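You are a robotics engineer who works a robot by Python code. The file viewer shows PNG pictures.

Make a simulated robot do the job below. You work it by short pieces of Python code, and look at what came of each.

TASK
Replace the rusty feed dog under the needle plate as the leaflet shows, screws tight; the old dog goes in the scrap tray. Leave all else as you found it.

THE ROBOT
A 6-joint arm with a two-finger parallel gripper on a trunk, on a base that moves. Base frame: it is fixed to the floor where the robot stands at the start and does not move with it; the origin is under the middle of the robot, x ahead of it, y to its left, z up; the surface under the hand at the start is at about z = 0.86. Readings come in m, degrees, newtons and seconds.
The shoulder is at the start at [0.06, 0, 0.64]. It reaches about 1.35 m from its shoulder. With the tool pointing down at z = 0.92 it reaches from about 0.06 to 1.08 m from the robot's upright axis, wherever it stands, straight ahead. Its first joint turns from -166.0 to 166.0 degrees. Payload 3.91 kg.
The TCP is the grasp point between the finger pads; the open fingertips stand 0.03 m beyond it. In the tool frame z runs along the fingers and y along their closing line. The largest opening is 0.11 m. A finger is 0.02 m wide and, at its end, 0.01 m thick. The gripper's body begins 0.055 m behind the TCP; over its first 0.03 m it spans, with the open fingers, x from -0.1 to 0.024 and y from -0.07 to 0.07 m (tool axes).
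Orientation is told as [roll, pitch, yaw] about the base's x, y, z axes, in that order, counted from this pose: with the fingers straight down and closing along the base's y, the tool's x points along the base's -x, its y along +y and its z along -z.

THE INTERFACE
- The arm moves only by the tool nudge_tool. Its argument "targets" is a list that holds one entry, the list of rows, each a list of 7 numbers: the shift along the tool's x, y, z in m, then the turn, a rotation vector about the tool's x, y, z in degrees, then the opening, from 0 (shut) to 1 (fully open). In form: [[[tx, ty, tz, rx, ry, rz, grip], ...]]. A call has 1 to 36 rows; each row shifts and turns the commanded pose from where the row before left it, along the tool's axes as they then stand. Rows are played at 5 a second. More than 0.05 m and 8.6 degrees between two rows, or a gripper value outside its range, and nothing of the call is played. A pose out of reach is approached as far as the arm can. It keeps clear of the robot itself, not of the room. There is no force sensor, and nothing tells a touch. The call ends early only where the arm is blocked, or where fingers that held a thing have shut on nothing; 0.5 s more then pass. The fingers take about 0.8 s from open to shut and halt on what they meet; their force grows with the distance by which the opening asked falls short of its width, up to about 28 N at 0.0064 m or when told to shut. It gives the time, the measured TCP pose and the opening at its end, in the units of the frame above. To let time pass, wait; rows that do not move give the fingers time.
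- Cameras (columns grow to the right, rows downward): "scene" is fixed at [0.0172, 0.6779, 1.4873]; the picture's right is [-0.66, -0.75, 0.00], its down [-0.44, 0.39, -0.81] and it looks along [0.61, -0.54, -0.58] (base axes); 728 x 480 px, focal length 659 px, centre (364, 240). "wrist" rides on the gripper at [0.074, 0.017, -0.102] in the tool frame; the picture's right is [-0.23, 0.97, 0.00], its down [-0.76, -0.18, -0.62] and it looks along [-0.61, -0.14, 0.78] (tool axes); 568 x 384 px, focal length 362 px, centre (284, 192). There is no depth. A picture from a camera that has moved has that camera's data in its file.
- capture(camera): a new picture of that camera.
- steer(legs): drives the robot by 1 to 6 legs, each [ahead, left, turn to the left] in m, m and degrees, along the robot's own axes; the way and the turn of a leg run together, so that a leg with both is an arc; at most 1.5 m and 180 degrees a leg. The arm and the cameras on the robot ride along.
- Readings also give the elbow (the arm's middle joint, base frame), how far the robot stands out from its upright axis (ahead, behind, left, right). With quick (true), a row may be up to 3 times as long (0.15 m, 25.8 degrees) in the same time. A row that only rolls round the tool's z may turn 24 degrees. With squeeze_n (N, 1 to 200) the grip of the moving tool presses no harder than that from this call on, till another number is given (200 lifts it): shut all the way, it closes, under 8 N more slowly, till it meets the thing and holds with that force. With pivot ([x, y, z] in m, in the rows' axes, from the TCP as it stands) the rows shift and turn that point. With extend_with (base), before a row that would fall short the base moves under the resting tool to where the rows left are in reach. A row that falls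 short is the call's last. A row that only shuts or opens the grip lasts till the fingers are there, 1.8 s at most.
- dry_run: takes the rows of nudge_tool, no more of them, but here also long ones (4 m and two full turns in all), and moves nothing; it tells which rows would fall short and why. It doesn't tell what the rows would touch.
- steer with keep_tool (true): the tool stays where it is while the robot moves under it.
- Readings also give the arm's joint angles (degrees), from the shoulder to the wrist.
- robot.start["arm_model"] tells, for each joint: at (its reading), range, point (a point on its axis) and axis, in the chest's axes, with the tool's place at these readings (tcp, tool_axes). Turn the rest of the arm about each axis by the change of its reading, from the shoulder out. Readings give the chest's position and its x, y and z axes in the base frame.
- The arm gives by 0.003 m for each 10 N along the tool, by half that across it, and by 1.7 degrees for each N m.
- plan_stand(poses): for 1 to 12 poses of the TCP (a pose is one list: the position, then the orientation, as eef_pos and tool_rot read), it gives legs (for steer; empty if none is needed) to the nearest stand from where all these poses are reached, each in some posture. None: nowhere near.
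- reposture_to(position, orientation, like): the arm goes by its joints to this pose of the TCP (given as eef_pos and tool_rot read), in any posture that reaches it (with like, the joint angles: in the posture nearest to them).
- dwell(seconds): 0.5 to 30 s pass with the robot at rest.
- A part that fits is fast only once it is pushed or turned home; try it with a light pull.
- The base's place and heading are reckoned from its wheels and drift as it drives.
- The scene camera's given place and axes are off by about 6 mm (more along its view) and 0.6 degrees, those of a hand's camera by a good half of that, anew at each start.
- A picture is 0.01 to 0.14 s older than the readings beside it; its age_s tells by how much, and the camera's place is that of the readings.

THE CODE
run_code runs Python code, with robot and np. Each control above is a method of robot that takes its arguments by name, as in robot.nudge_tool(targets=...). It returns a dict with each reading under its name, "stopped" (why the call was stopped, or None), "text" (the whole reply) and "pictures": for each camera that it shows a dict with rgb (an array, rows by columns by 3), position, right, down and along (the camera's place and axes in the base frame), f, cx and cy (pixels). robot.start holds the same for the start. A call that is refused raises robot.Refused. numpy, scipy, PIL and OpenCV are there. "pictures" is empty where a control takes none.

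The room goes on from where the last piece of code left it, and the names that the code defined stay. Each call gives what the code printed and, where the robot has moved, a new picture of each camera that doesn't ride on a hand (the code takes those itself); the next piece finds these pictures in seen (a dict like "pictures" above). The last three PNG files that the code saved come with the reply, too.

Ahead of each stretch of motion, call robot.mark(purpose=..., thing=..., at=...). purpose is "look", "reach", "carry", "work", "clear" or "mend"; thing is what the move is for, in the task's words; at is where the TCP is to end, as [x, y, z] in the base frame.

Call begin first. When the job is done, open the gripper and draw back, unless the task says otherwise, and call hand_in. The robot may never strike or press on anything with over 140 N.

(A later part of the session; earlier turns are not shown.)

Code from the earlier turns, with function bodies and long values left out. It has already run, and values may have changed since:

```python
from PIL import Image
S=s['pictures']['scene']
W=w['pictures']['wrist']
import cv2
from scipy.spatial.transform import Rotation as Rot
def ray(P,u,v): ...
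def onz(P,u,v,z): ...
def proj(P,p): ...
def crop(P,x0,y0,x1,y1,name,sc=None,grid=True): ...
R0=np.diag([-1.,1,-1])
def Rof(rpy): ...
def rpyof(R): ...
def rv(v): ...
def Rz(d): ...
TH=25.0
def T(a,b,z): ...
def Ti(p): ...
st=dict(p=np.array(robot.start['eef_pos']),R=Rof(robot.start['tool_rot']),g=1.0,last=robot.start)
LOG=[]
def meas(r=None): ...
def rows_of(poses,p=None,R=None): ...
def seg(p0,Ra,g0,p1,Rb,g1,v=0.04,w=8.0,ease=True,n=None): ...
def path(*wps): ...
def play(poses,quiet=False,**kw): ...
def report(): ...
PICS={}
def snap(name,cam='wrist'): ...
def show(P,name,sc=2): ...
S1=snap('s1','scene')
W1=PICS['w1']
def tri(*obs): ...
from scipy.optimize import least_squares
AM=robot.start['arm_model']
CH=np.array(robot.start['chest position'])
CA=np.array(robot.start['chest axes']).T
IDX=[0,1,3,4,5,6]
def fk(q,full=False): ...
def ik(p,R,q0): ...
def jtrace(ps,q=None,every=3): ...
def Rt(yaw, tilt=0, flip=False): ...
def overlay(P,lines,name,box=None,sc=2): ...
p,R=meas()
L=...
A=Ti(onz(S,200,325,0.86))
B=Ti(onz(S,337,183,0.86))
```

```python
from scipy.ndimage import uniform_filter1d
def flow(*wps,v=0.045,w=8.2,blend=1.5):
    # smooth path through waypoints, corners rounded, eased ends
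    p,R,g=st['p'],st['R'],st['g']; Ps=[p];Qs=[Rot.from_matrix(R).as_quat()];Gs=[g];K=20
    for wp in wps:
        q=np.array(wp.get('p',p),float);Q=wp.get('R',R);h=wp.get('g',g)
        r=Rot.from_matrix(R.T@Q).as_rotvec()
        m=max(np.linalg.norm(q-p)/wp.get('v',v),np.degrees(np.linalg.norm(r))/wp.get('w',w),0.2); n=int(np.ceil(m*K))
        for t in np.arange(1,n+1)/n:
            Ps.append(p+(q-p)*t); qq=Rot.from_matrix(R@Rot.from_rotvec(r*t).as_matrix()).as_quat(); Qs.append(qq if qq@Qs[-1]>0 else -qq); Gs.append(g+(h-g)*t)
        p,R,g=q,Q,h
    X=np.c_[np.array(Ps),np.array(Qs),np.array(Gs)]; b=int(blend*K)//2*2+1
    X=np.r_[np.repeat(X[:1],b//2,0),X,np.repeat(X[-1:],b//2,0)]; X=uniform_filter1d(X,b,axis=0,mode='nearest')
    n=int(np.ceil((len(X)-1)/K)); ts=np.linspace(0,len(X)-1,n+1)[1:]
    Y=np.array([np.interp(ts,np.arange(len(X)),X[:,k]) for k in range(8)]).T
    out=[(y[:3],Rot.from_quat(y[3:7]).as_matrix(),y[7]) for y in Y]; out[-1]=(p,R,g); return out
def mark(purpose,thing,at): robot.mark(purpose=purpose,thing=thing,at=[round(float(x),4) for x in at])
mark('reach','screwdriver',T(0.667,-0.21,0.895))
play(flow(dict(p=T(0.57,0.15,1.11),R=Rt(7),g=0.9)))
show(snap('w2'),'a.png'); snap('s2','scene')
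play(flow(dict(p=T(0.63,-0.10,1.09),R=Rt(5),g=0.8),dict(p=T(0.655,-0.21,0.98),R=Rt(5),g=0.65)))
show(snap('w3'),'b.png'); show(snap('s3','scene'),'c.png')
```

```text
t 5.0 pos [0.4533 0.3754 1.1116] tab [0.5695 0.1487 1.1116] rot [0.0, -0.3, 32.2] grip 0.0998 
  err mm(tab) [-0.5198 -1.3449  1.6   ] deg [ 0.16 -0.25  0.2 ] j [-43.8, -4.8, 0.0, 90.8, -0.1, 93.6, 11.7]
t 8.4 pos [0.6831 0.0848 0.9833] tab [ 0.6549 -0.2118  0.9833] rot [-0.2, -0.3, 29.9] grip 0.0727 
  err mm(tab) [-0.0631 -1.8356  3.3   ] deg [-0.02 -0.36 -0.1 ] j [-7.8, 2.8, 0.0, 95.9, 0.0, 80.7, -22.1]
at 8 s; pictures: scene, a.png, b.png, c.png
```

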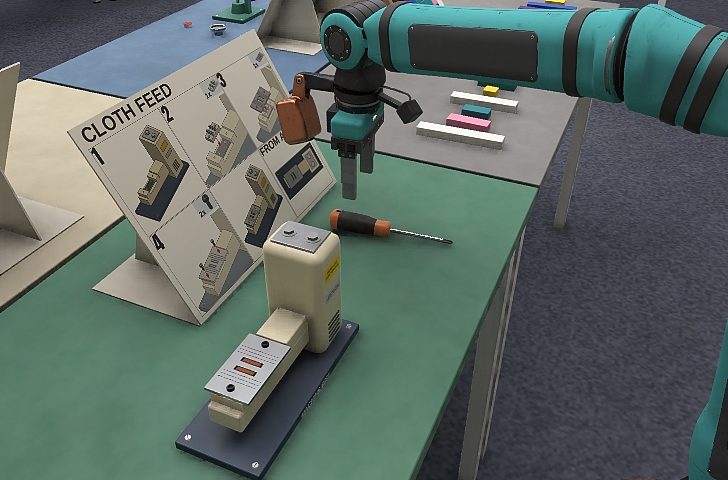

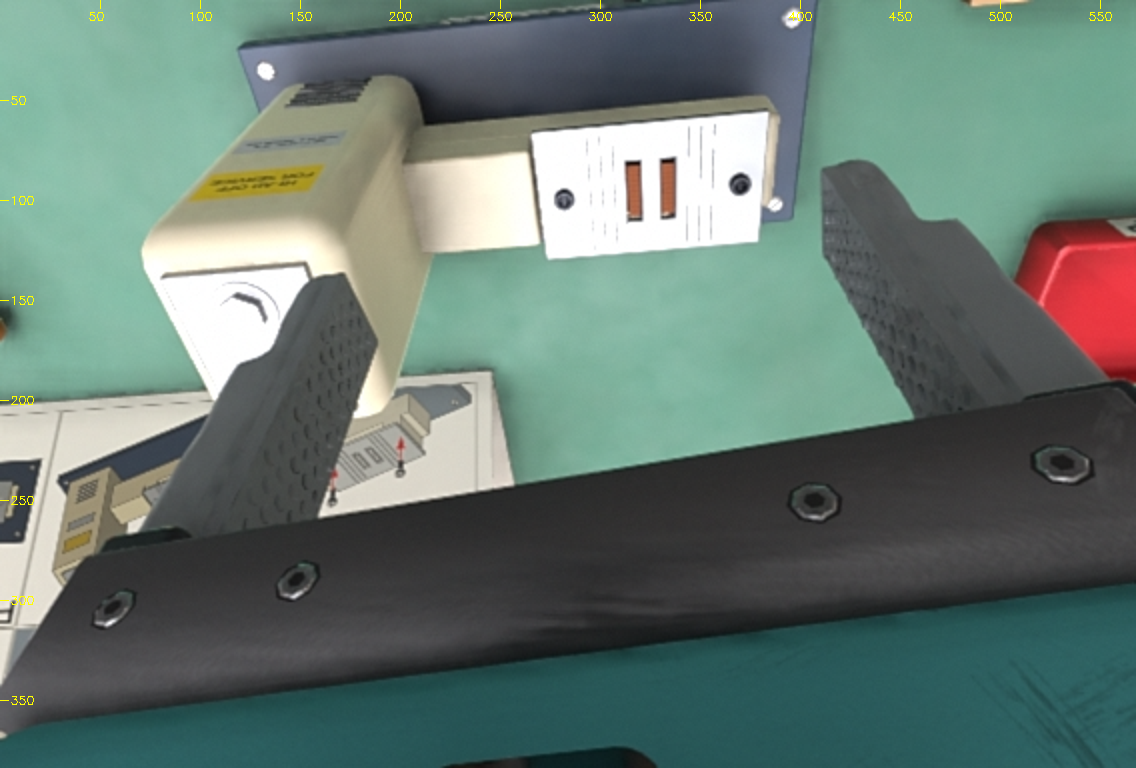

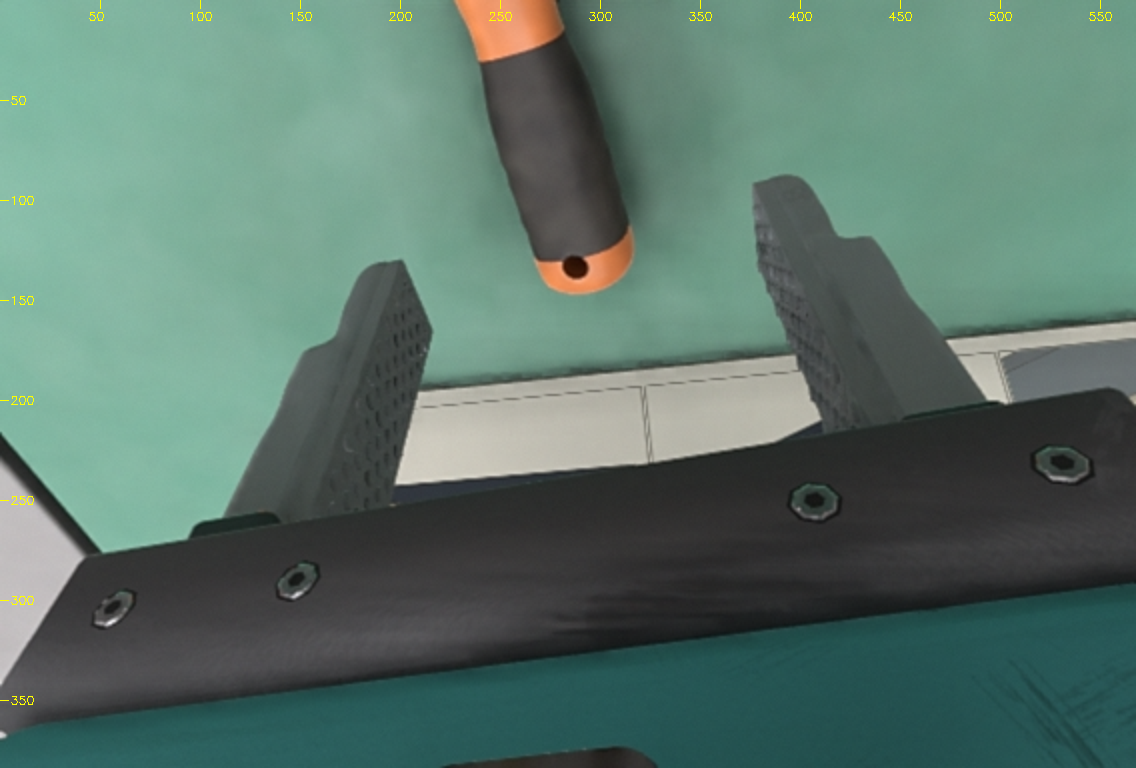

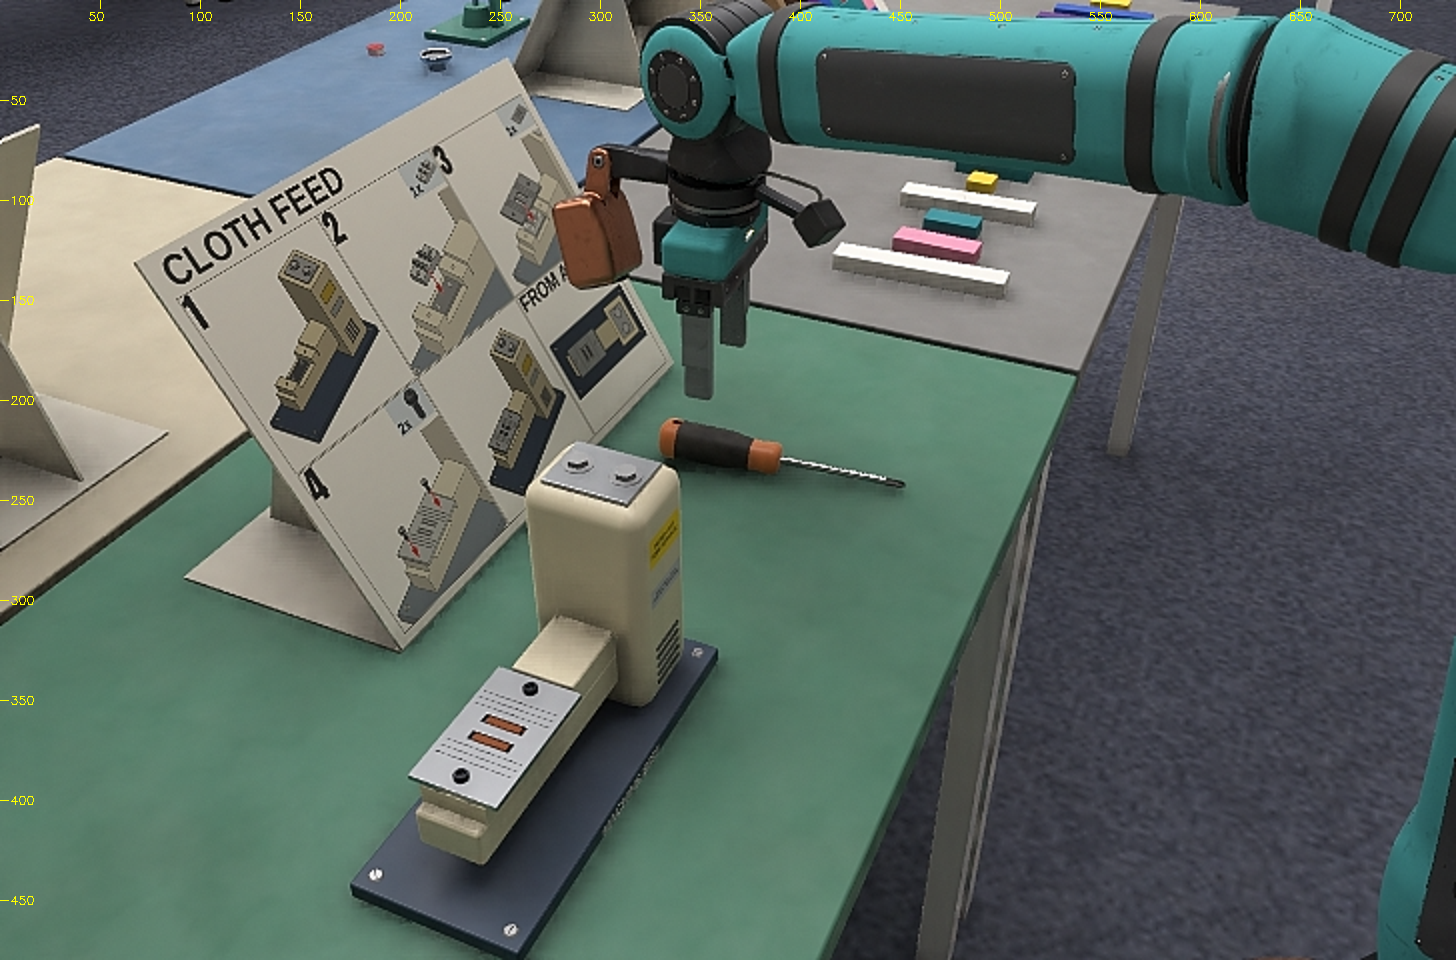

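```python
def sheet(items,name,r=10,sc=10,cols=6):
    tiles=[]
    for (pn,lab,u,v) in items:
        P=PICS[pn]; M=np.array([[sc,0,-(u-0.5-r)*sc-0.5],[0,sc,-(v-0.5-r)*sc-0.5]],float)
        t=cv2.warpAffine(P['rgb'],M,(2*r*sc,2*r*sc),flags=cv2.INTER_CUBIC)
        cv2.drawMarker(t,(r*sc,r*sc),(255,0,255),0,14,1); cv2.putText(t,f'{pn} {lab} {u:.1f},{v:.1f}',(2,12),0,0.4,(255,60,0),1); t[:,-1]=0;t[-1]=0; tiles.append(t)
    while len(tiles)%cols: tiles.append(np.zeros_like(tiles[0]))
    Image.fromarray(np.vstack([np.hstack(tiles[i:i+cols]) for i in range(0,len(tiles),cols)])).save(name)
def avg(name,cam,n=6):
    P=snap(name,cam); a=P['rgb'].astype(float)
    for i in range(n-1): a+=robot.capture(camera=cam)['pictures'][cam]['rgb']
    P['rgb']=(a/n).round().astype(np.uint8); return P
old=PICS['s3']['rgb'].astype(float); S3=avg('s3','scene'); print(np.std(old-S3['rgb']))
OBS=[('s3','bs1',349,326),('s3','bs2',255.3,464.8),('s3','bs3',187.8,437.2),('s3','sc1',265,344.3),('s3','sc2',230.5,387.8),
('s3','p00',290.7,347.5),('s3','p01',248.3,404),('s3','p11',204,387.7),('s3','p10',249.5,333),('s3','t00',331.3,232),('s3','t01',313.5,252),('s3','t11',270,240.5),('s3','t10',288,221),('s3','lf',200,325),('s3','hole',338.5,210.8),
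('w1','bs1',30,89.5),('w1','bs2',222,81.3),('w1','bs3',231.5,143.7),('w1','sc1',129.4,144.9),('w1','sc2',191.5,142.5),('w1','p00',113,123),('w1','p01',196,119.6),('w1','p11',204.4,161.8),
('w2','bs1',133,35.5),('w2','bs2',396,9),('w2','bs3',387.5,102.3),('w2','sc1',282,99.7),('w2','sc2',370.3,92.3),('w2','p00',265.5,66.5),('w2','p01',384.5,55.5),('w2','p11',379.3,120.8),('w2','p10',273.5,129.7),('w2','t00',80.5,138.3),('w2','t01',152.5,132.5),('w2','lf',246.5,186),
('w0','t11',273,29),('w0','t10',223,70),('w0','lf',349.5,66),('w3','hole',287.7,133.3),
('w1','fL+',160.7,138.7),('w1','fL-',178,173),('w1','fR+',424.5,81.5),('w1','fR-',423.7,123),('w3','fL+',201,130),('w3','fL-',216.3,165),('w3','fR+',376,92),('w3','fR-',380,132)]
sheet(OBS[:24],'a.png');sheet(OBS[24:],'b.png')
crop(S3,155,40,300,200,'c.png')
```

```text
0.8764868319984429
at 8 s; pictures: a.png, b.png, c.png
```

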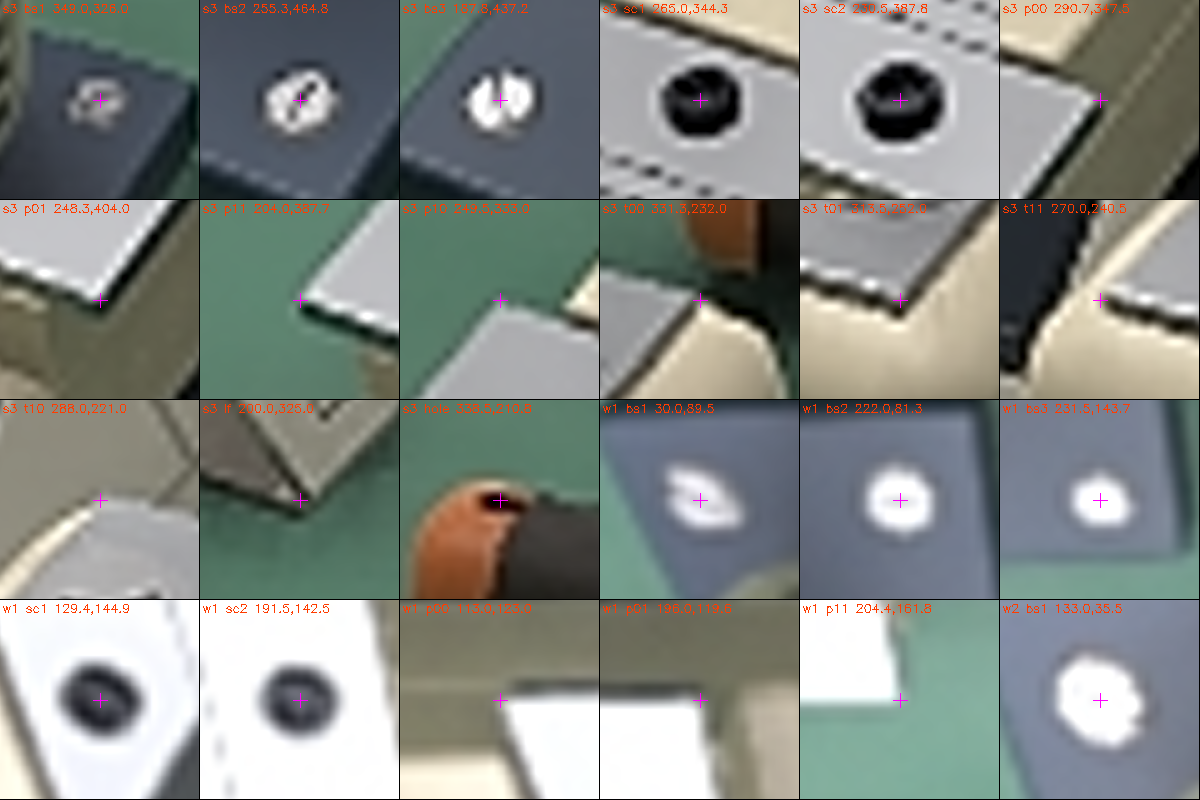

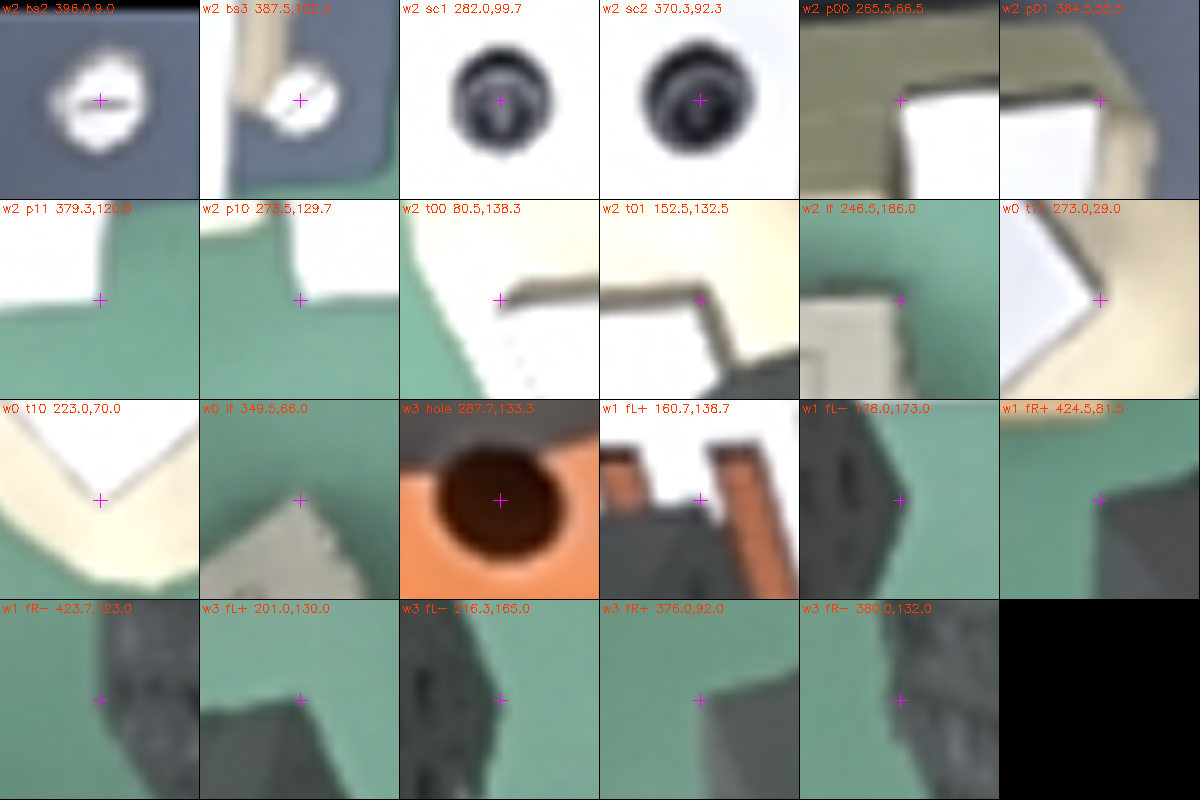

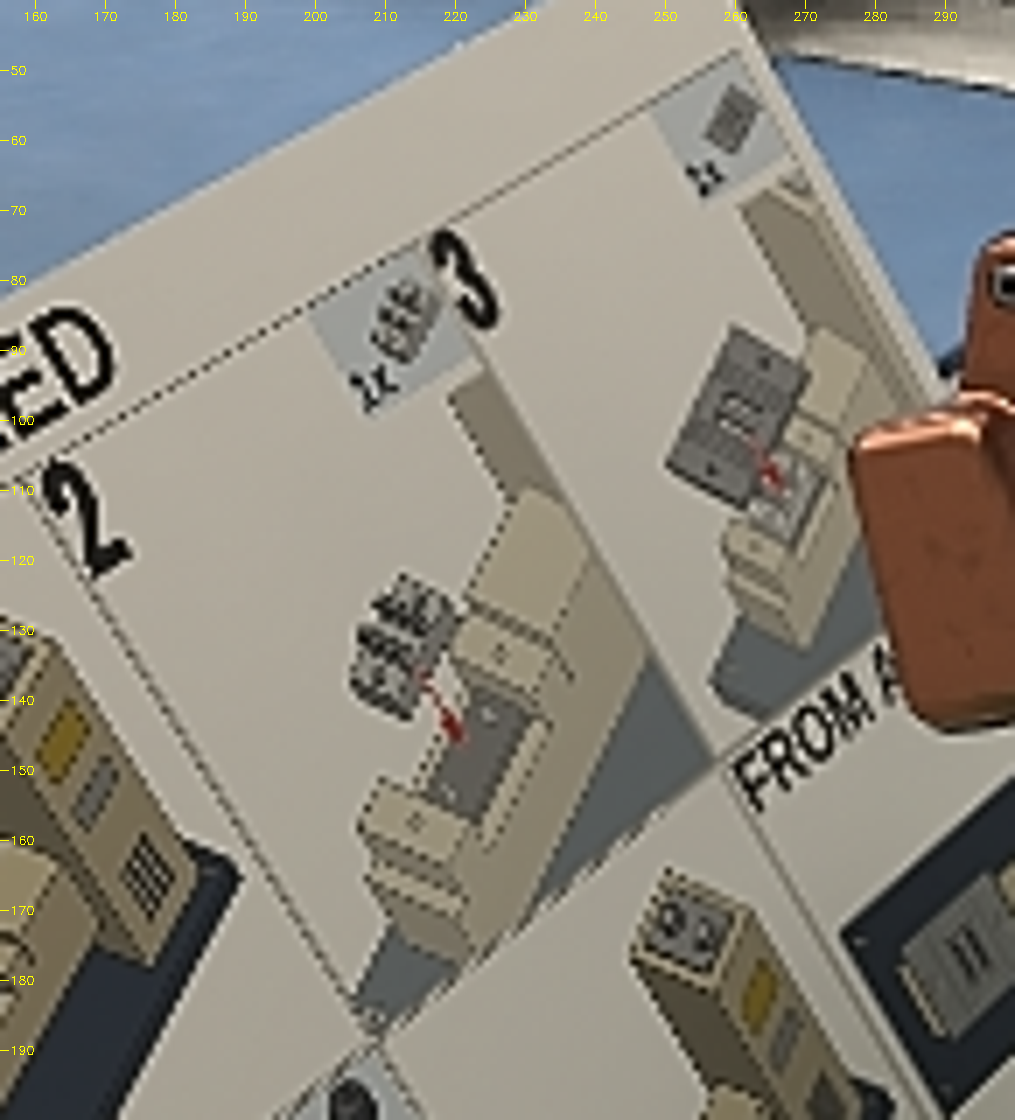

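```python
def setobs(pn,lab,u,v):
    global OBS
    OBS=[o for o in OBS if not(o[0]==pn and o[1]==lab)]
    if u is not None: OBS.append((pn,lab,u,v))
setobs('s3','t00',331.2,231.0);setobs('s3','t01',313.4,251.8);setobs('s3','t11',270,239.7);setobs('s3','t10',288,220.7);setobs('s3','p00',290.5,347.2);setobs('s3','p10',249.4,333.2)
setobs('w2','t00',80.3,139);setobs('w2','t01',151.5,133);setobs('w0','t11',272.9,30);setobs('w0','t10',223,70.5);setobs('w1','fL-',178.8,173);setobs('w3','fR-',379.5,132.5)
# nominal wrist extrinsic
cs=[(P['tR'].T@(P['position']-P['tp']),P['tR'].T@np.c_[P['right'],P['down'],P['along']]) for n,P in PICS.items() if n[0]=='w']
WC0=np.mean([c[0] for c in cs],0); WR0=Rot.from_matrix([c[1] for c in cs]).mean().as_matrix(); print(WC0,WR0)
SC0=S['position'].copy(); SR0=Rot.from_matrix(np.c_[S['right'],S['down'],S['along']]).as_matrix()
CAL=dict(w=np.zeros(6),s=np.zeros(6),k=np.zeros(4),fin=np.array([0.01,0.0,0.03]),dp={},pts={})
def cam(pn,C=None):
    C=C or CAL; P=PICS[pn]
    if pn[0]=='s':
        o=SC0+C['s'][:3]; M=SR0@rv(C['s'][3:]); k=C['k'][1]; f=P['f']*(1+C['k'][3])
    else:
        tp,tR=tool(pn,C); o=tp+tR@(WC0+C['w'][:3]); M=tR@WR0@rv(C['w'][3:]); k=C['k'][0]; f=P['f']*(1+C['k'][2])
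    return dict(position=o,right=M[:,0],down=M[:,1],along=M[:,2],f=f,cx=P['cx'],cy=P['cy'],rgb=P['rgb'],k=k)
def tool(pn,C=None):
    C=C or CAL; P=PICS[pn]; d=C['dp'].get(pn[1:],np.zeros(6)); return P['tp']+d[:3],rv(d[3:])@P['tR']
def proj(P,p):
    q=np.array(p)-P['position']; a=q@P['along']; x=np.array([q@P['right'],q@P['down']])/a
    x=x*(1+P.get('k',0)*(x@x)); return np.array([P['cx'],P['cy']])+P['f']*x
def ray(P,u,v):
    xd=np.array([u-P['cx'],v-P['cy']])/P['f']; x=xd.copy()
    for i in range(8): x=xd/(1+P.get('k',0)*(x@x))
    d=P['along']+P['right']*x[0]+P['down']*x[1]; return np.array(P['position']),d/np.linalg.norm(d)
S['tp'],S['tR']=W['tp'],W['tR'];S['gw']=W['gw']=0.11
SAMEZ=[['bs1','bs2','bs3'],['p00','p01','p11','p10'],['t00','t01','t11','t10'],['sc1','sc2']]
def ba(ks=0.05,fs=1e-4,sp=0.0005,sr=0.15,verbose=True):
    cnt={}
    for o in OBS: cnt[o[1]]=cnt.get(o[1],0)+1
    labs=[l for l in cnt if l[0]!='f' and cnt[l]>1]; use=[o for o in OBS if o[1][0]=='f' or o[1] in labs]
    pns=sorted({o[0] for o in use}); dps=sorted({p[1:] for p in pns})
    X0=[CAL['pts'][l] if l in CAL['pts'] else tri(*[(cam(o[0]),o[2],o[3]) for o in use if o[1]==l])[0] for l in labs]
    x0=np.r_[CAL['w'],CAL['s'],CAL['k'],CAL['fin'],np.ravel([CAL['dp'].get(d,np.zeros(6)) for d in dps]),np.ravel(X0)]
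    def un(x):
        n=19+6*len(dps); return dict(w=x[:6],s=x[6:12],k=x[12:16],fin=x[16:19],dp=dict(zip(dps,x[19:n].reshape(-1,6))),pts=dict(zip(labs,x[n:].reshape(-1,3))))
    def f(x):
        C=un(x); cm={p:cam(p,C) for p in pns}; r=[]
        for pn,l,u,v in use:
            if l[0]=='f':
                tp,tR=tool(pn,C); X=tp+tR@np.array([C['fin'][0]*(1 if l[2]=='+' else -1),(PICS[pn]['gw']/2+C['fin'][1])*(1 if l[1]=='R' else -1),C['fin'][2]])
            else: X=C['pts'][l]
            r+=list((proj(cm[pn],X)-[u,v])/(0.6 if l[0]=='f' or l=='lf' else 0.3))
        r+=list(C['w']/([.002]*3+[.25]*3))+list(C['s']/([.005]*3+[.45]*3))+list(C['k']/[ks,ks,fs,fs])+list((C['fin']-[.01,0,.03])/[.002,.0005,.002])
        for d in dps: r+=list(C['dp'][d]/([sp]*3+[sr]*3))
        for gp in SAMEZ:
            z=np.array([C['pts'][l][2] for l in gp if l in C['pts']])
            if len(z): r+=list((z-z.mean())/0.0002)
        return np.array(r)
    s=least_squares(f,x0,x_scale='jac',loss='soft_l1',f_scale=2.0); C=un(s.x); CAL.update(C)
    sd=un(np.sqrt(np.diag(np.linalg.inv(s.jac.T@s.jac))))
    print('cost',s.cost,'n',len(s.fun)-len(x0)); 
    for k in('w','s','k','fin'): print(k,C[k],'+-',sd[k])
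    if verbose:
        for d in dps: print(d,C['dp'][d][:3]*1000,C['dp'][d][3:])
        for l in labs: print(l,Ti(C['pts'][l]),(sd['pts'][l]*1000).round(1))
    print([(o[0],o[1],e.round(1)) for o,e in zip(use,s.fun[:2*len(use)].reshape(-1,2)) if np.abs(e).max()>2.5])
ba(ks=1e-4,verbose=False); ba()
```

```text
[ 0.0741  0.0176 -0.1018] [[-0.2277 -0.7602 -0.6085]
 [ 0.9737 -0.1787 -0.1411]
 [-0.0015 -0.6246  0.7809]]
cost 19.591158861396046 n 62
w [ 0.0009 -0.0028 -0.0029 -0.0962 -0.1113  0.1624] +- [0.0007 0.0005 0.0018 0.1783 0.1559 0.0959]
s [ 0.0025 -0.0061 -0.0042 -0.1449  0.5736  0.085 ] +- [0.0022 0.0022 0.003  0.1751 0.1556 0.1746]
k [-0. -0. -0.  0.] +- [0.0001 0.0001 0.0001 0.0001]
fin [0.0093 0.0005 0.0319] +- [0.0001 0.0003 0.0018]
[]
cost 19.00599811228674 n 62
w [ 0.0008 -0.003  -0.0027 -0.1151 -0.0546  0.1843] +- [0.0007 0.0005 0.0018 0.1845 0.164  0.0985]
s [ 0.0015 -0.0048 -0.0034 -0.1246  0.596   0.1121] +- [0.0027 0.0027 0.0033 0.1747 0.1558 0.1782]
k [-0.0063  0.0006 -0.      0.    ] +- [0.0058 0.0219 0.0001 0.0001]
fin [0.0093 0.0004 0.0319] +- [0.0001 0.0003 0.0018]
0 [0.4482 0.5706 0.0459] [ 0.1226 -0.1419  0.0152]
1 [-0.0342 -0.2206 -0.0523] [ 0.0234  0.062  -0.0583]
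2 [-0.3899 -0.2281  0.0559] [-0.0712  0.0365 -0.0895]
3 [-0.0264 -0.0145 -0.017 ] [-0.0025  0.005  -0.0004]
bs1 [0.5739 0.0061 0.8668] [1.3 1.2 2.6]
bs2 [0.578  0.2451 0.8668] [1.2 1.  2.5]
bs3 [0.6666 0.2437 0.8668] [1.4 1.1 2.6]
sc1 [0.6206 0.139  0.9352] [1.1 0.7 2.3]
sc2 [0.6219 0.2114 0.9352] [1.1 0.8 2.3]
p01 [0.594  0.2217 0.9329] [1.  0.8 2.3]
p11 [0.6502 0.2207 0.9329] [1.2 0.9 2.3]
lf [0.7643 0.0783 0.8601] [2.2 1.1 3. ]
hole [ 0.6926 -0.2179  0.887 ] [1.3 0.7 2.5]
p00 [0.5926 0.1291 0.9329] [1.  0.7 2.3]
p10 [0.6487 0.1282 0.9329] [1.2 0.7 2.3]
t00 [0.5892 0.0218 1.0289] [1.1 0.8 2.1]
t01 [0.5902 0.0654 1.0287] [1.  0.6 2.1]
t11 [0.6478 0.0649 1.0288] [1.  0.6 2.1]
t10 [0.6469 0.0216 1.0288] [1.1 0.7 2.1]
[]
at 8 s; pictures: none, as the robot has not moved
```

```python
ba(ks=1e-4,verbose=False)
def notgreen(P):
    a=P['rgb'].astype(float); return (a[...,1]-0.5*(a[...,0]+a[...,2]))/(a[...,1]+5)<0.10
c=cam('w3'); a=c['rgb'].astype(float); m=(a[...,1]-a[...,0])/(a[...,1]+5)<0.2
for v in range(2,140,12):
    us=np.where(m[v,222:330])[0]+222; l,r=us.min(),us.max()+1
    A,B=Ti(onz(c,l,v+.5,0.8735)),Ti(onz(c,r,v+.5,0.8735)); print(v,(A+B)/2,abs(A[1]-B[1]).round(4))
print(Ti(onz(c,291,147,0.8735)))
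for n,(u,v) in dict(butt=(330,219),front=(389,229),tip=(452.5,242.5)).items(): print(n,Ti(onz(cam('s3'),u,v,0.8735)))
for n,(u,v) in dict(front=(73,119),tip=(0,70),mid=(130,157)).items(): print(n,Ti(onz(cam('w0'),u,v,0.8735)))
for uv in ((538,187.5),(500,272),(460,362),(413,470)): print(Ti(onz(cam('s3'),*uv,0.859)))
def fitG(logs):
    def f(x):
        G=rv(x[3:]); c0=logs[-1][0]
        return np.concatenate([np.r_[(G@(p-c0)+c0+x[:3]-meas(r)[0])/0.0006,np.degrees(Rot.from_matrix(G@R@meas(r)[1].T).as_rotvec())/0.15] for p,R,r in logs])
    s=least_squares(f,np.zeros(6),x_scale=[1e-3]*3+[.1]*3); print(s.x, s.fun.reshape(-1,6).round(1)); return s.x
LOG.insert(0,(*meas(robot.start),{k:v for k,v in robot.start.items() if k!='pictures'}))
xg=fitG(LOG)
```

```text
cost 19.591158861381565 n 62
w [ 0.0009 -0.0028 -0.0029 -0.0962 -0.1113  0.1624] +- [0.0007 0.0005 0.0018 0.1783 0.1559 0.0959]
s [ 0.0025 -0.0061 -0.0042 -0.1449  0.5736  0.085 ] +- [0.0022 0.0022 0.003  0.1751 0.1556 0.1746]
k [-0. -0. -0.  0.] +- [0.0001 0.0001 0.0001 0.0001]
fin [0.0093 0.0005 0.0319] +- [0.0001 0.0003 0.0018]
[]
2 [ 0.6194 -0.2219  0.8735] 0.037
14 [ 0.6253 -0.2227  0.8735] 0.0318
26 [ 0.6318 -0.2203  0.8735] 0.0352
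38 [ 0.6383 -0.2203  0.8735] 0.0337
50 [ 0.6449 -0.2211  0.8735] 0.0326
62 [ 0.6519 -0.2209  0.8735] 0.0339
74 [ 0.6594 -0.2197  0.8735] 0.0346
86 [ 0.6672 -0.2187  0.8735] 0.0348
98 [ 0.6753 -0.2178  0.8735] 0.0349
110 [ 0.6838 -0.2164  0.8735] 0.0357
122 [ 0.6926 -0.2157  0.8735] 0.0352
134 [ 0.7016 -0.2166  0.8735] 0.0327
[ 0.7114 -0.2182  0.8735]
butt [ 0.704  -0.2083  0.8735]
front [ 0.6042 -0.2201  0.8735]
tip [ 0.4992 -0.2253  0.8735]
front [ 0.6045 -0.2195  0.8735]
tip [ 0.5204 -0.2287  0.8735]
mid [ 0.6817 -0.2108  0.8735]
[ 0.4105 -0.4705  0.859 ]
[ 0.4156 -0.2005  0.859 ]
[0.4188 0.0028 0.859 ]
[0.4206 0.1778 0.859 ]
[ 0.0008 -0.0012  0.0022 -0.044  -0.1505  0.089 ] [[-0.1 -2.1  2.8 -0.3 -1.   0.6]
 [ 0.1  1.4 -0.6 -0.3 -1.  -0.1]
 [-0.1 -0.1 -0.4 -1.4  0.7 -0.7]
 [ 0.2  0.8 -1.9 -0.1  1.4  1.3]]
at 8 s; pictures: none, as the robot has not moved
```

```python
def resync(x):
    G=rv(x[3:]); c0=LOG[-1][0].copy()
    for i,(p,R,r) in enumerate(LOG): LOG[i]=(G@(p-c0)+c0+x[:3],G@R,r)
    for P in PICS.values():
        if 'cp' in P: P['cp']=G@(P['cp']-c0)+c0+x[:3]; P['cR']=G@P['cR']
    st['p']=G@(st['p']-c0)+c0+x[:3]; st['R']=G@st['R']
resync(xg)
DRV0=T(0.660,-0.2193,0.894); 
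mark('reach','screwdriver',DRV0)
play(flow(dict(p=DRV0+[0,0,0.02],R=Rt(4.5),g=0.5),dict(p=DRV0,v=0.02)))
show(snap('w4'),'a.png'); crop(snap('s4','scene'),300,130,470,260,'b.png')
E=T(0.440,-0.35,0.894)
ps=flow(dict(p=DRV0+[0,0,0.02]),dict(p=T(.56,-.27,.94),R=Rt(-80)),dict(p=E+[0,0,0.015],R=Rt(12,0,True)),dict(p=T(.434,-.351,.8735),R=Rt(12,90,True)))
jtrace(ps); print(len(ps)); print(robot.dry_run(targets=[rows_of(ps[::-2][::-1])])['text'])
```

```text
t 9.8 pos [0.6898 0.0808 0.8947] tab [ 0.6593 -0.2183  0.8947] rot [0.0, 0.0, 29.3] grip 0.0566 
  err mm(tab) [-0.6813  1.0076  0.7   ] deg [ 0.   0.  -0.2] j [-7.3, 4.8, 0.0, 103.0, 0.0, 71.9, -22.1]
0 [ 0.659 -0.22   0.904] [ -7.   5. 102.   0.  73. -22.] 
3 [ 0.634 -0.232  0.921] [ -5.   3. 103.   0.  74.  -2.] 
6 [ 0.606 -0.247  0.928] [ -3.   1. 104.   0.  75.  19.] 
9 [ 0.578 -0.261  0.935] [ -1.  -1. 106.   0.  75.  41.] 
12 [ 0.548 -0.278  0.937] [  2.  -3. 108.   0.  75.  62.] 
15 [ 0.515 -0.3    0.928] [  6.  -5. 110.   0.  75.  82.] 
18 [ 0.483 -0.322  0.92 ] [ 10.  -6. 112.   0.  74. 102.] 
21 [ 0.45  -0.343  0.912] [ 14.  -7. 114.   0.  73. 122.] 
24 [ 0.439 -0.35   0.902] [ 21. -10. 119.  16.  63. 116.] 
27 [ 0.437 -0.35   0.893] [ 29. -13. 126.  45.  57.  91.] 
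30 [ 0.436 -0.351  0.884] [ 36. -11. 134.  75.  63.  65.] 
33 [ 0.434 -0.351  0.875] [ 39.  -6. 140.  98.  78.  45.] 
34 [ 0.434 -0.351  0.874] [ 39.  -5. 141. 100.  80.  43.] 
35
every row is in reach
at 10 s; pictures: scene, a.png, b.png
```

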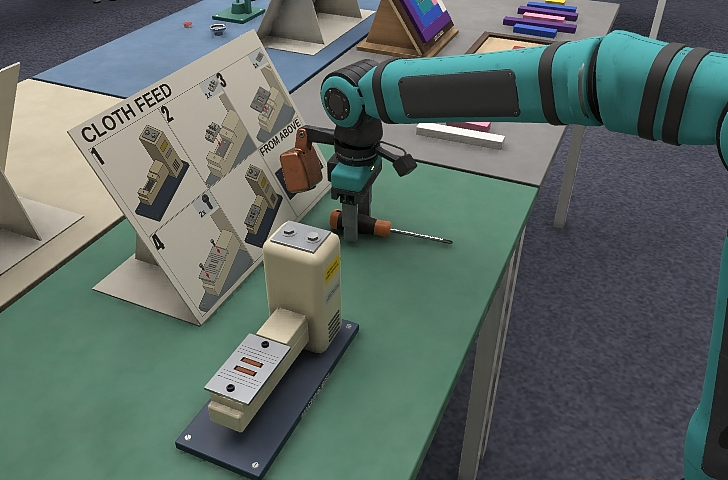

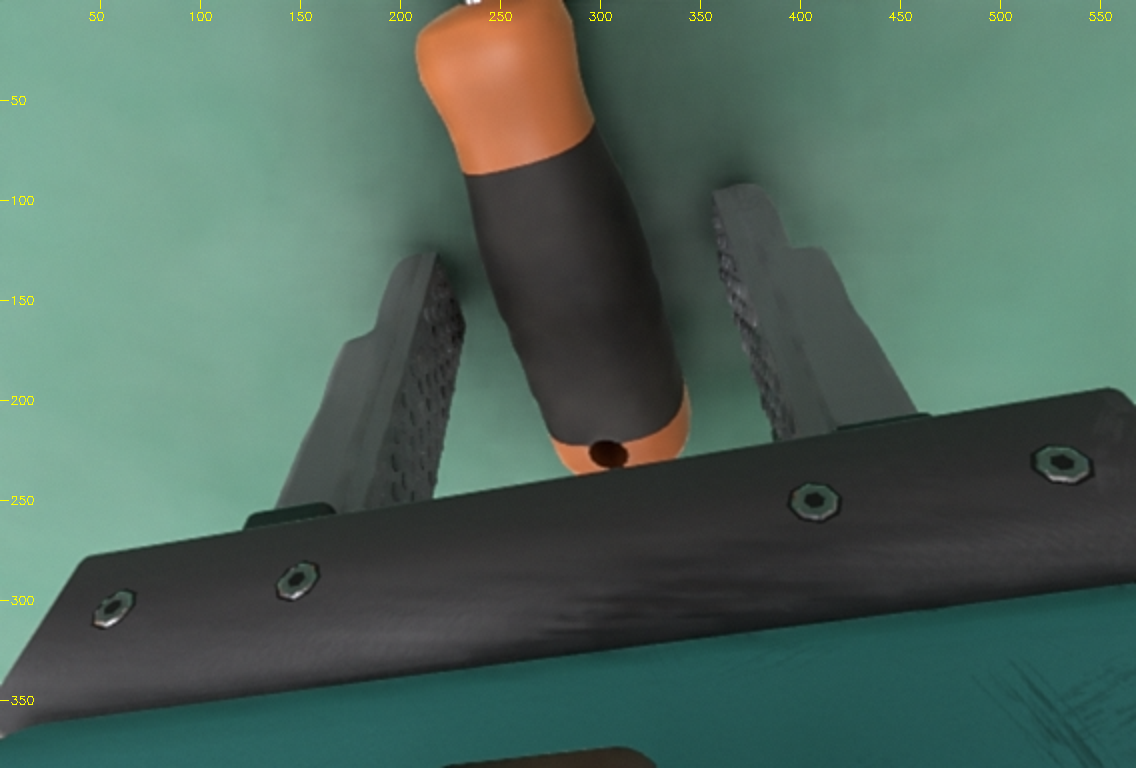

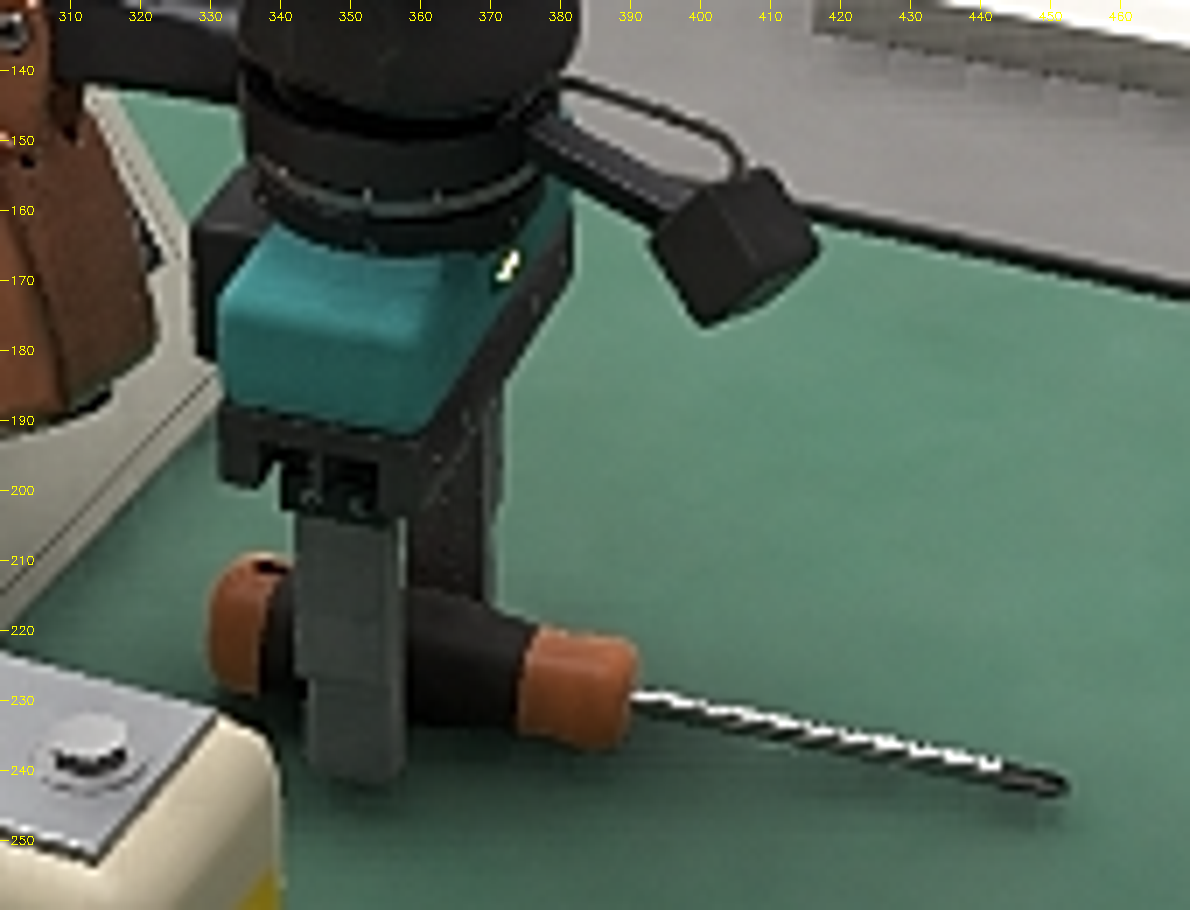

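```python
def grip(g,**kw): return play([(st['p'],st['R'],g)],**kw)
grip(0,squeeze_n=200)
snap('w5'); snap('s5','scene')
if 0.02<st['last']['grip_width']<0.04:
    mark('carry','screwdriver',E)
    play(flow(dict(p=DRV0+[0,0,0.02],v=0.025),dict(p=T(.56,-.27,.935),R=Rt(-80)),dict(p=E+[0,0,0.012],R=Rt(12,0,True))))
show(PICS['w5'],'c.png');show(snap('w6'),'a.png'); crop(snap('s6','scene'),400,120,580,260,'b.png')
```

```text
t 10.8 pos [0.6903 0.0809 0.8946] tab [ 0.6598 -0.2184  0.8946] rot [0.1, 0.1, 29.3] grip 0.0333 
  err mm(tab) [-0.1859  0.8869  0.6   ] deg [ 0.04  0.14 -0.2 ] j [-7.3, 4.9, 0.0, 102.9, 0.1, 72.1, -22.1]
t 16.1 pos [ 0.5451 -0.1302  0.9057] tab [ 0.439  -0.3484  0.9057] rot [-0.2, 0.0, -142.8] grip 0.0333 
  err mm(tab) [-0.9965  1.6295 -0.3   ] deg [0.16 0.12 0.2 ] j [15.2, -7.8, 0.0, 115.4, 0.2, 72.5, 127.5]
at 16 s; pictures: scene, c.png, a.png, b.png
```

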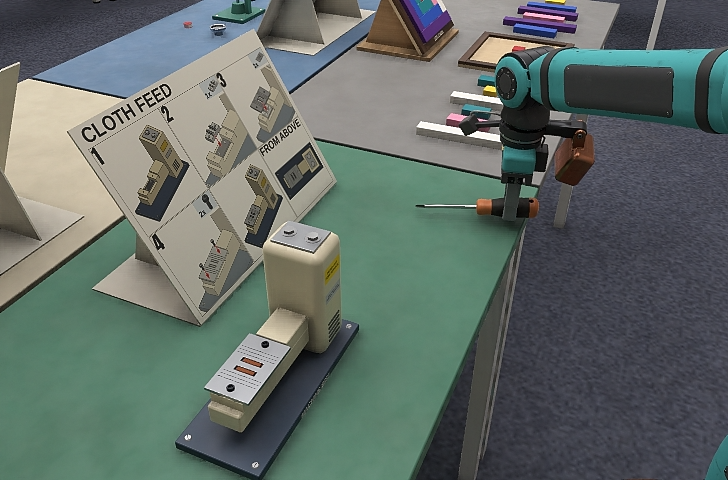

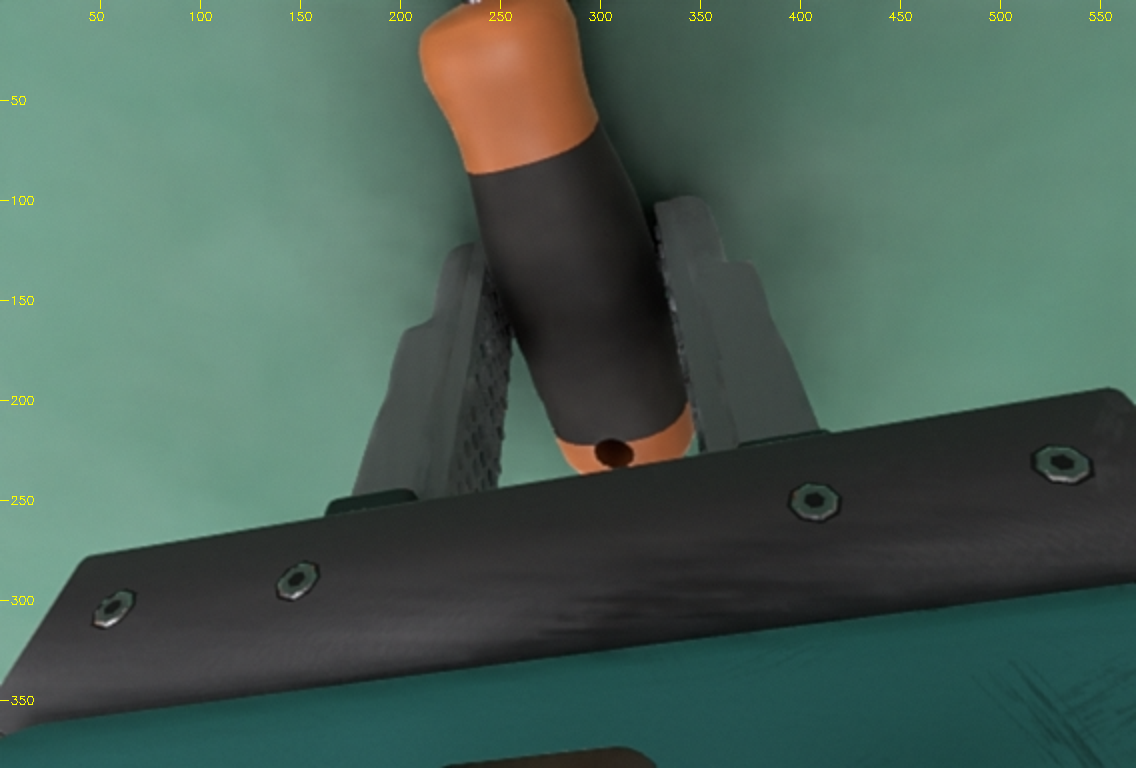

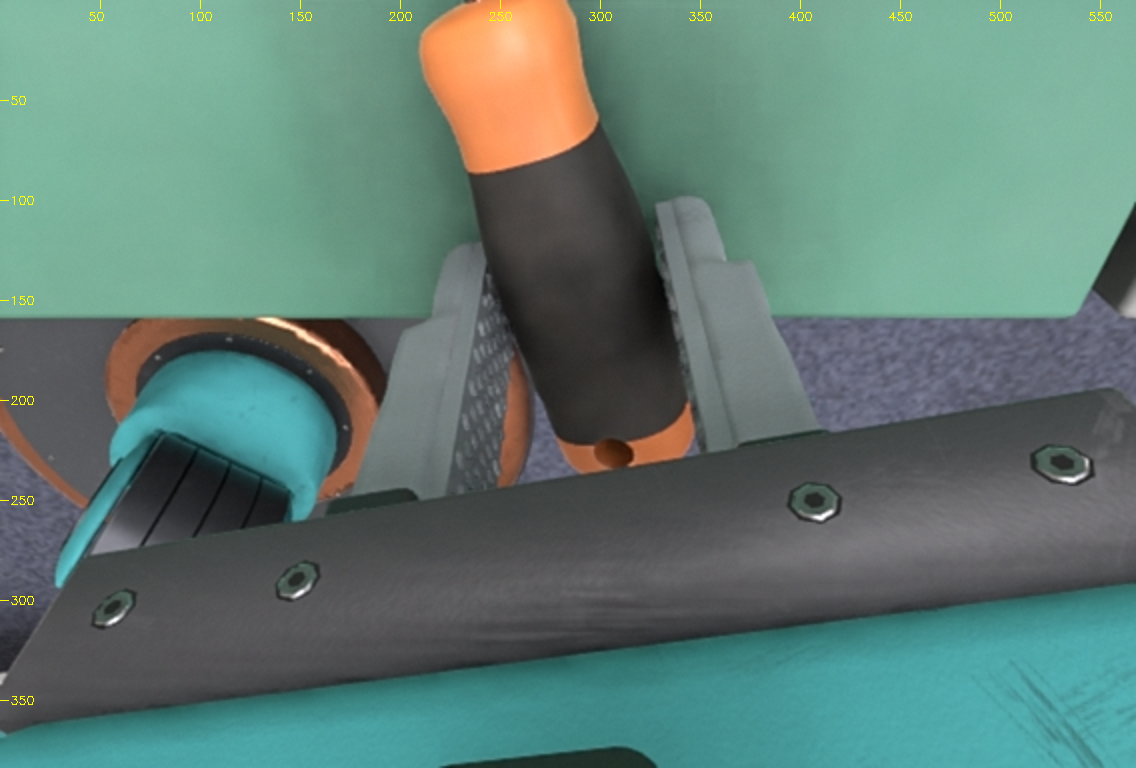

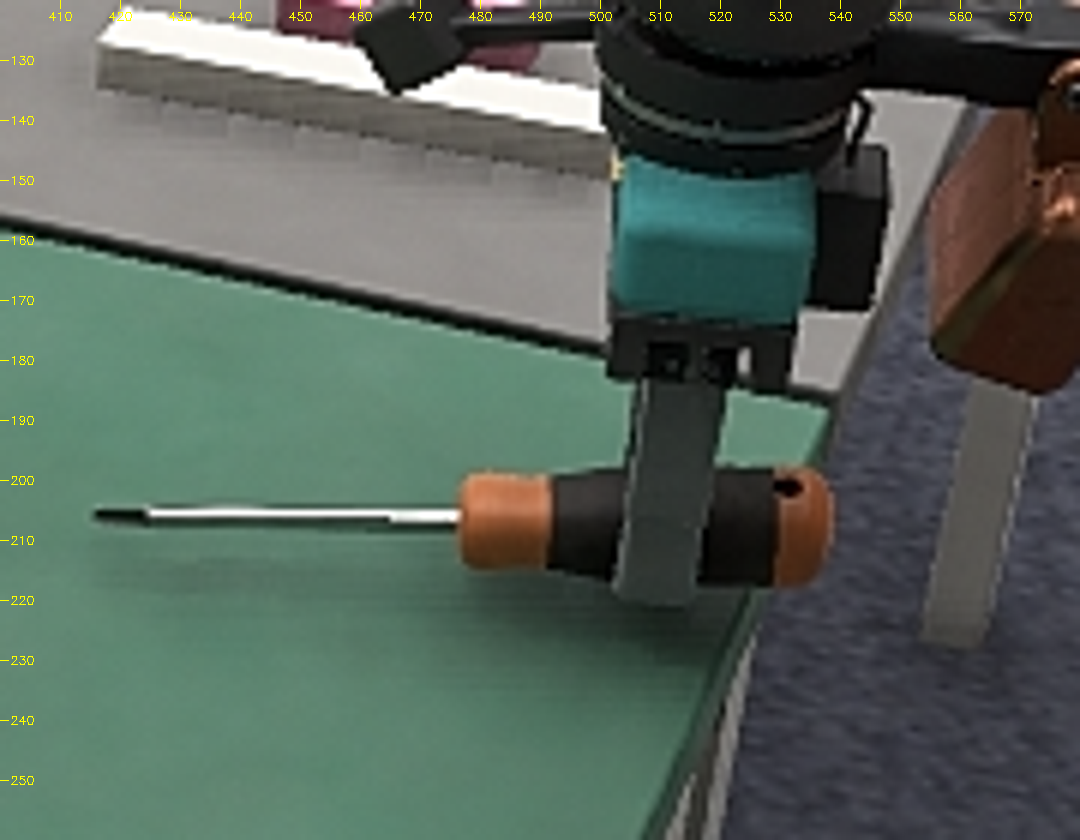

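```python
def ba(ks=1e-4,fs=1e-4,sp=0.0007,sr=0.15,verbose=True):
    cnt={}
    for o in OBS: cnt[o[1]]=cnt.get(o[1],0)+1
    labs=[l for l in cnt if l[0]!='f' and cnt[l]>1]; use=[o for o in OBS if o[1][0]=='f' or o[1] in labs]
    pns=sorted({o[0] for o in use}); dps=sorted({p[1:] for p in pns})
    X0=[CAL['pts'][l] if l in CAL['pts'] else tri(*[((camt if l[0]=='g' else cam)(o[0]),o[2],o[3]) for o in use if o[1]==l])[0] for l in labs]
    x0=np.r_[CAL['w'],CAL['s'],CAL['k'],CAL['fin'],np.ravel([CAL['dp'].get(d,np.zeros(6)) for d in dps]),np.ravel(X0)]
    def un(x):
        n=19+6*len(dps); return dict(w=x[:6],s=x[6:12],k=x[12:16],fin=x[16:19],dp=dict(zip(dps,x[19:n].reshape(-1,6))),pts=dict(zip(labs,x[n:].reshape(-1,3))))
    def f(x):
        C=un(x); cm={p:cam(p,C) for p in pns}; tl={p:tool(p,C) for p in pns}; r=[]
        for pn,l,u,v in use:
            tp,tR=tl[pn]
            if l[0]=='f': X=tp+tR@np.array([C['fin'][0]*(1 if l[2]=='+' else -1),(PICS[pn]['gw']/2+C['fin'][1])*(1 if l[1]=='R' else -1),C['fin'][2]])
            elif l[0]=='g': X=tp+tR@C['pts'][l]
            else: X=C['pts'][l]
            r+=list((proj(cm[pn],X)-[u,v])/(0.6 if l[0] in 'fgl' else 0.3))
        r+=list(C['w']/([.002,.002,.003]+[.25]*3))+list(C['s']/([.005]*3+[.45]*3))+list(C['k']/[ks,ks,fs,fs])+list((C['fin']-[.01,0,.03])/[.002,.0005,.002])
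        for d in dps: r+=list(C['dp'][d]/([sp]*3+[sr]*3))
        for gp in SAMEZ:
            z=np.array([C['pts'][l][2] for l in gp if l in C['pts']])
            if len(z): r+=list((z-z.mean())/0.0002)
        return np.array(r)
    s=least_squares(f,x0,x_scale='jac',loss='soft_l1',f_scale=2.0,max_nfev=12); C=un(s.x); CAL.update(C)
    sd=un(np.sqrt(np.diag(np.linalg.inv(s.jac.T@s.jac))))
    print('cost',s.cost,'n',len(s.fun)-len(x0)); 
    for k in('w','s','fin'): print(k,C[k],'+-',sd[k])
    if verbose:
        for d in dps: print(d,(C['dp'][d][:3]*1000).round(1),C['dp'][d][3:].round(2))
        for l in labs: print(l,C['pts'][l] if l[0]=='g' else Ti(C['pts'][l]),(sd['pts'][l]*1000).round(1))
    print([(o[0],o[1],e.round(1)) for o,e in zip(use,s.fun[:2*len(use)].reshape(-1,2)) if np.abs(e).max()>2.5])
new=[('w4','hole',304.3,227.2),('s5','gtip',452.5,242.5),('s6','gtip',415.5,205.8),('s5','ghole',338.5,211),('s6','ghole',531.3,201.2),('w6','ghole',307,226.5),('s5','gfr',390,229.5),('s6','gfr',476.5,206.5),('w6','lcor',537.5,158.7),('s6','lcor',538.3,187.7),
('w1','g1',56.7,304.3),('w1','g2',148.7,290),('w1','g3',407.5,250.7),('w1','g4',531,232),('s0','g1',290,66),('s0','g2',274.5,72),('s0','g3',231.5,85.3),('s0','g4',212.7,90.5),('s1','g4',263.5,288),('s1','g3',276.3,264.7),('s1','g2',303.3,216.3),('s1','g1',313,199)]
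sheet(new,'a.png')
```

```text
at 16 s; pictures: a.png
```

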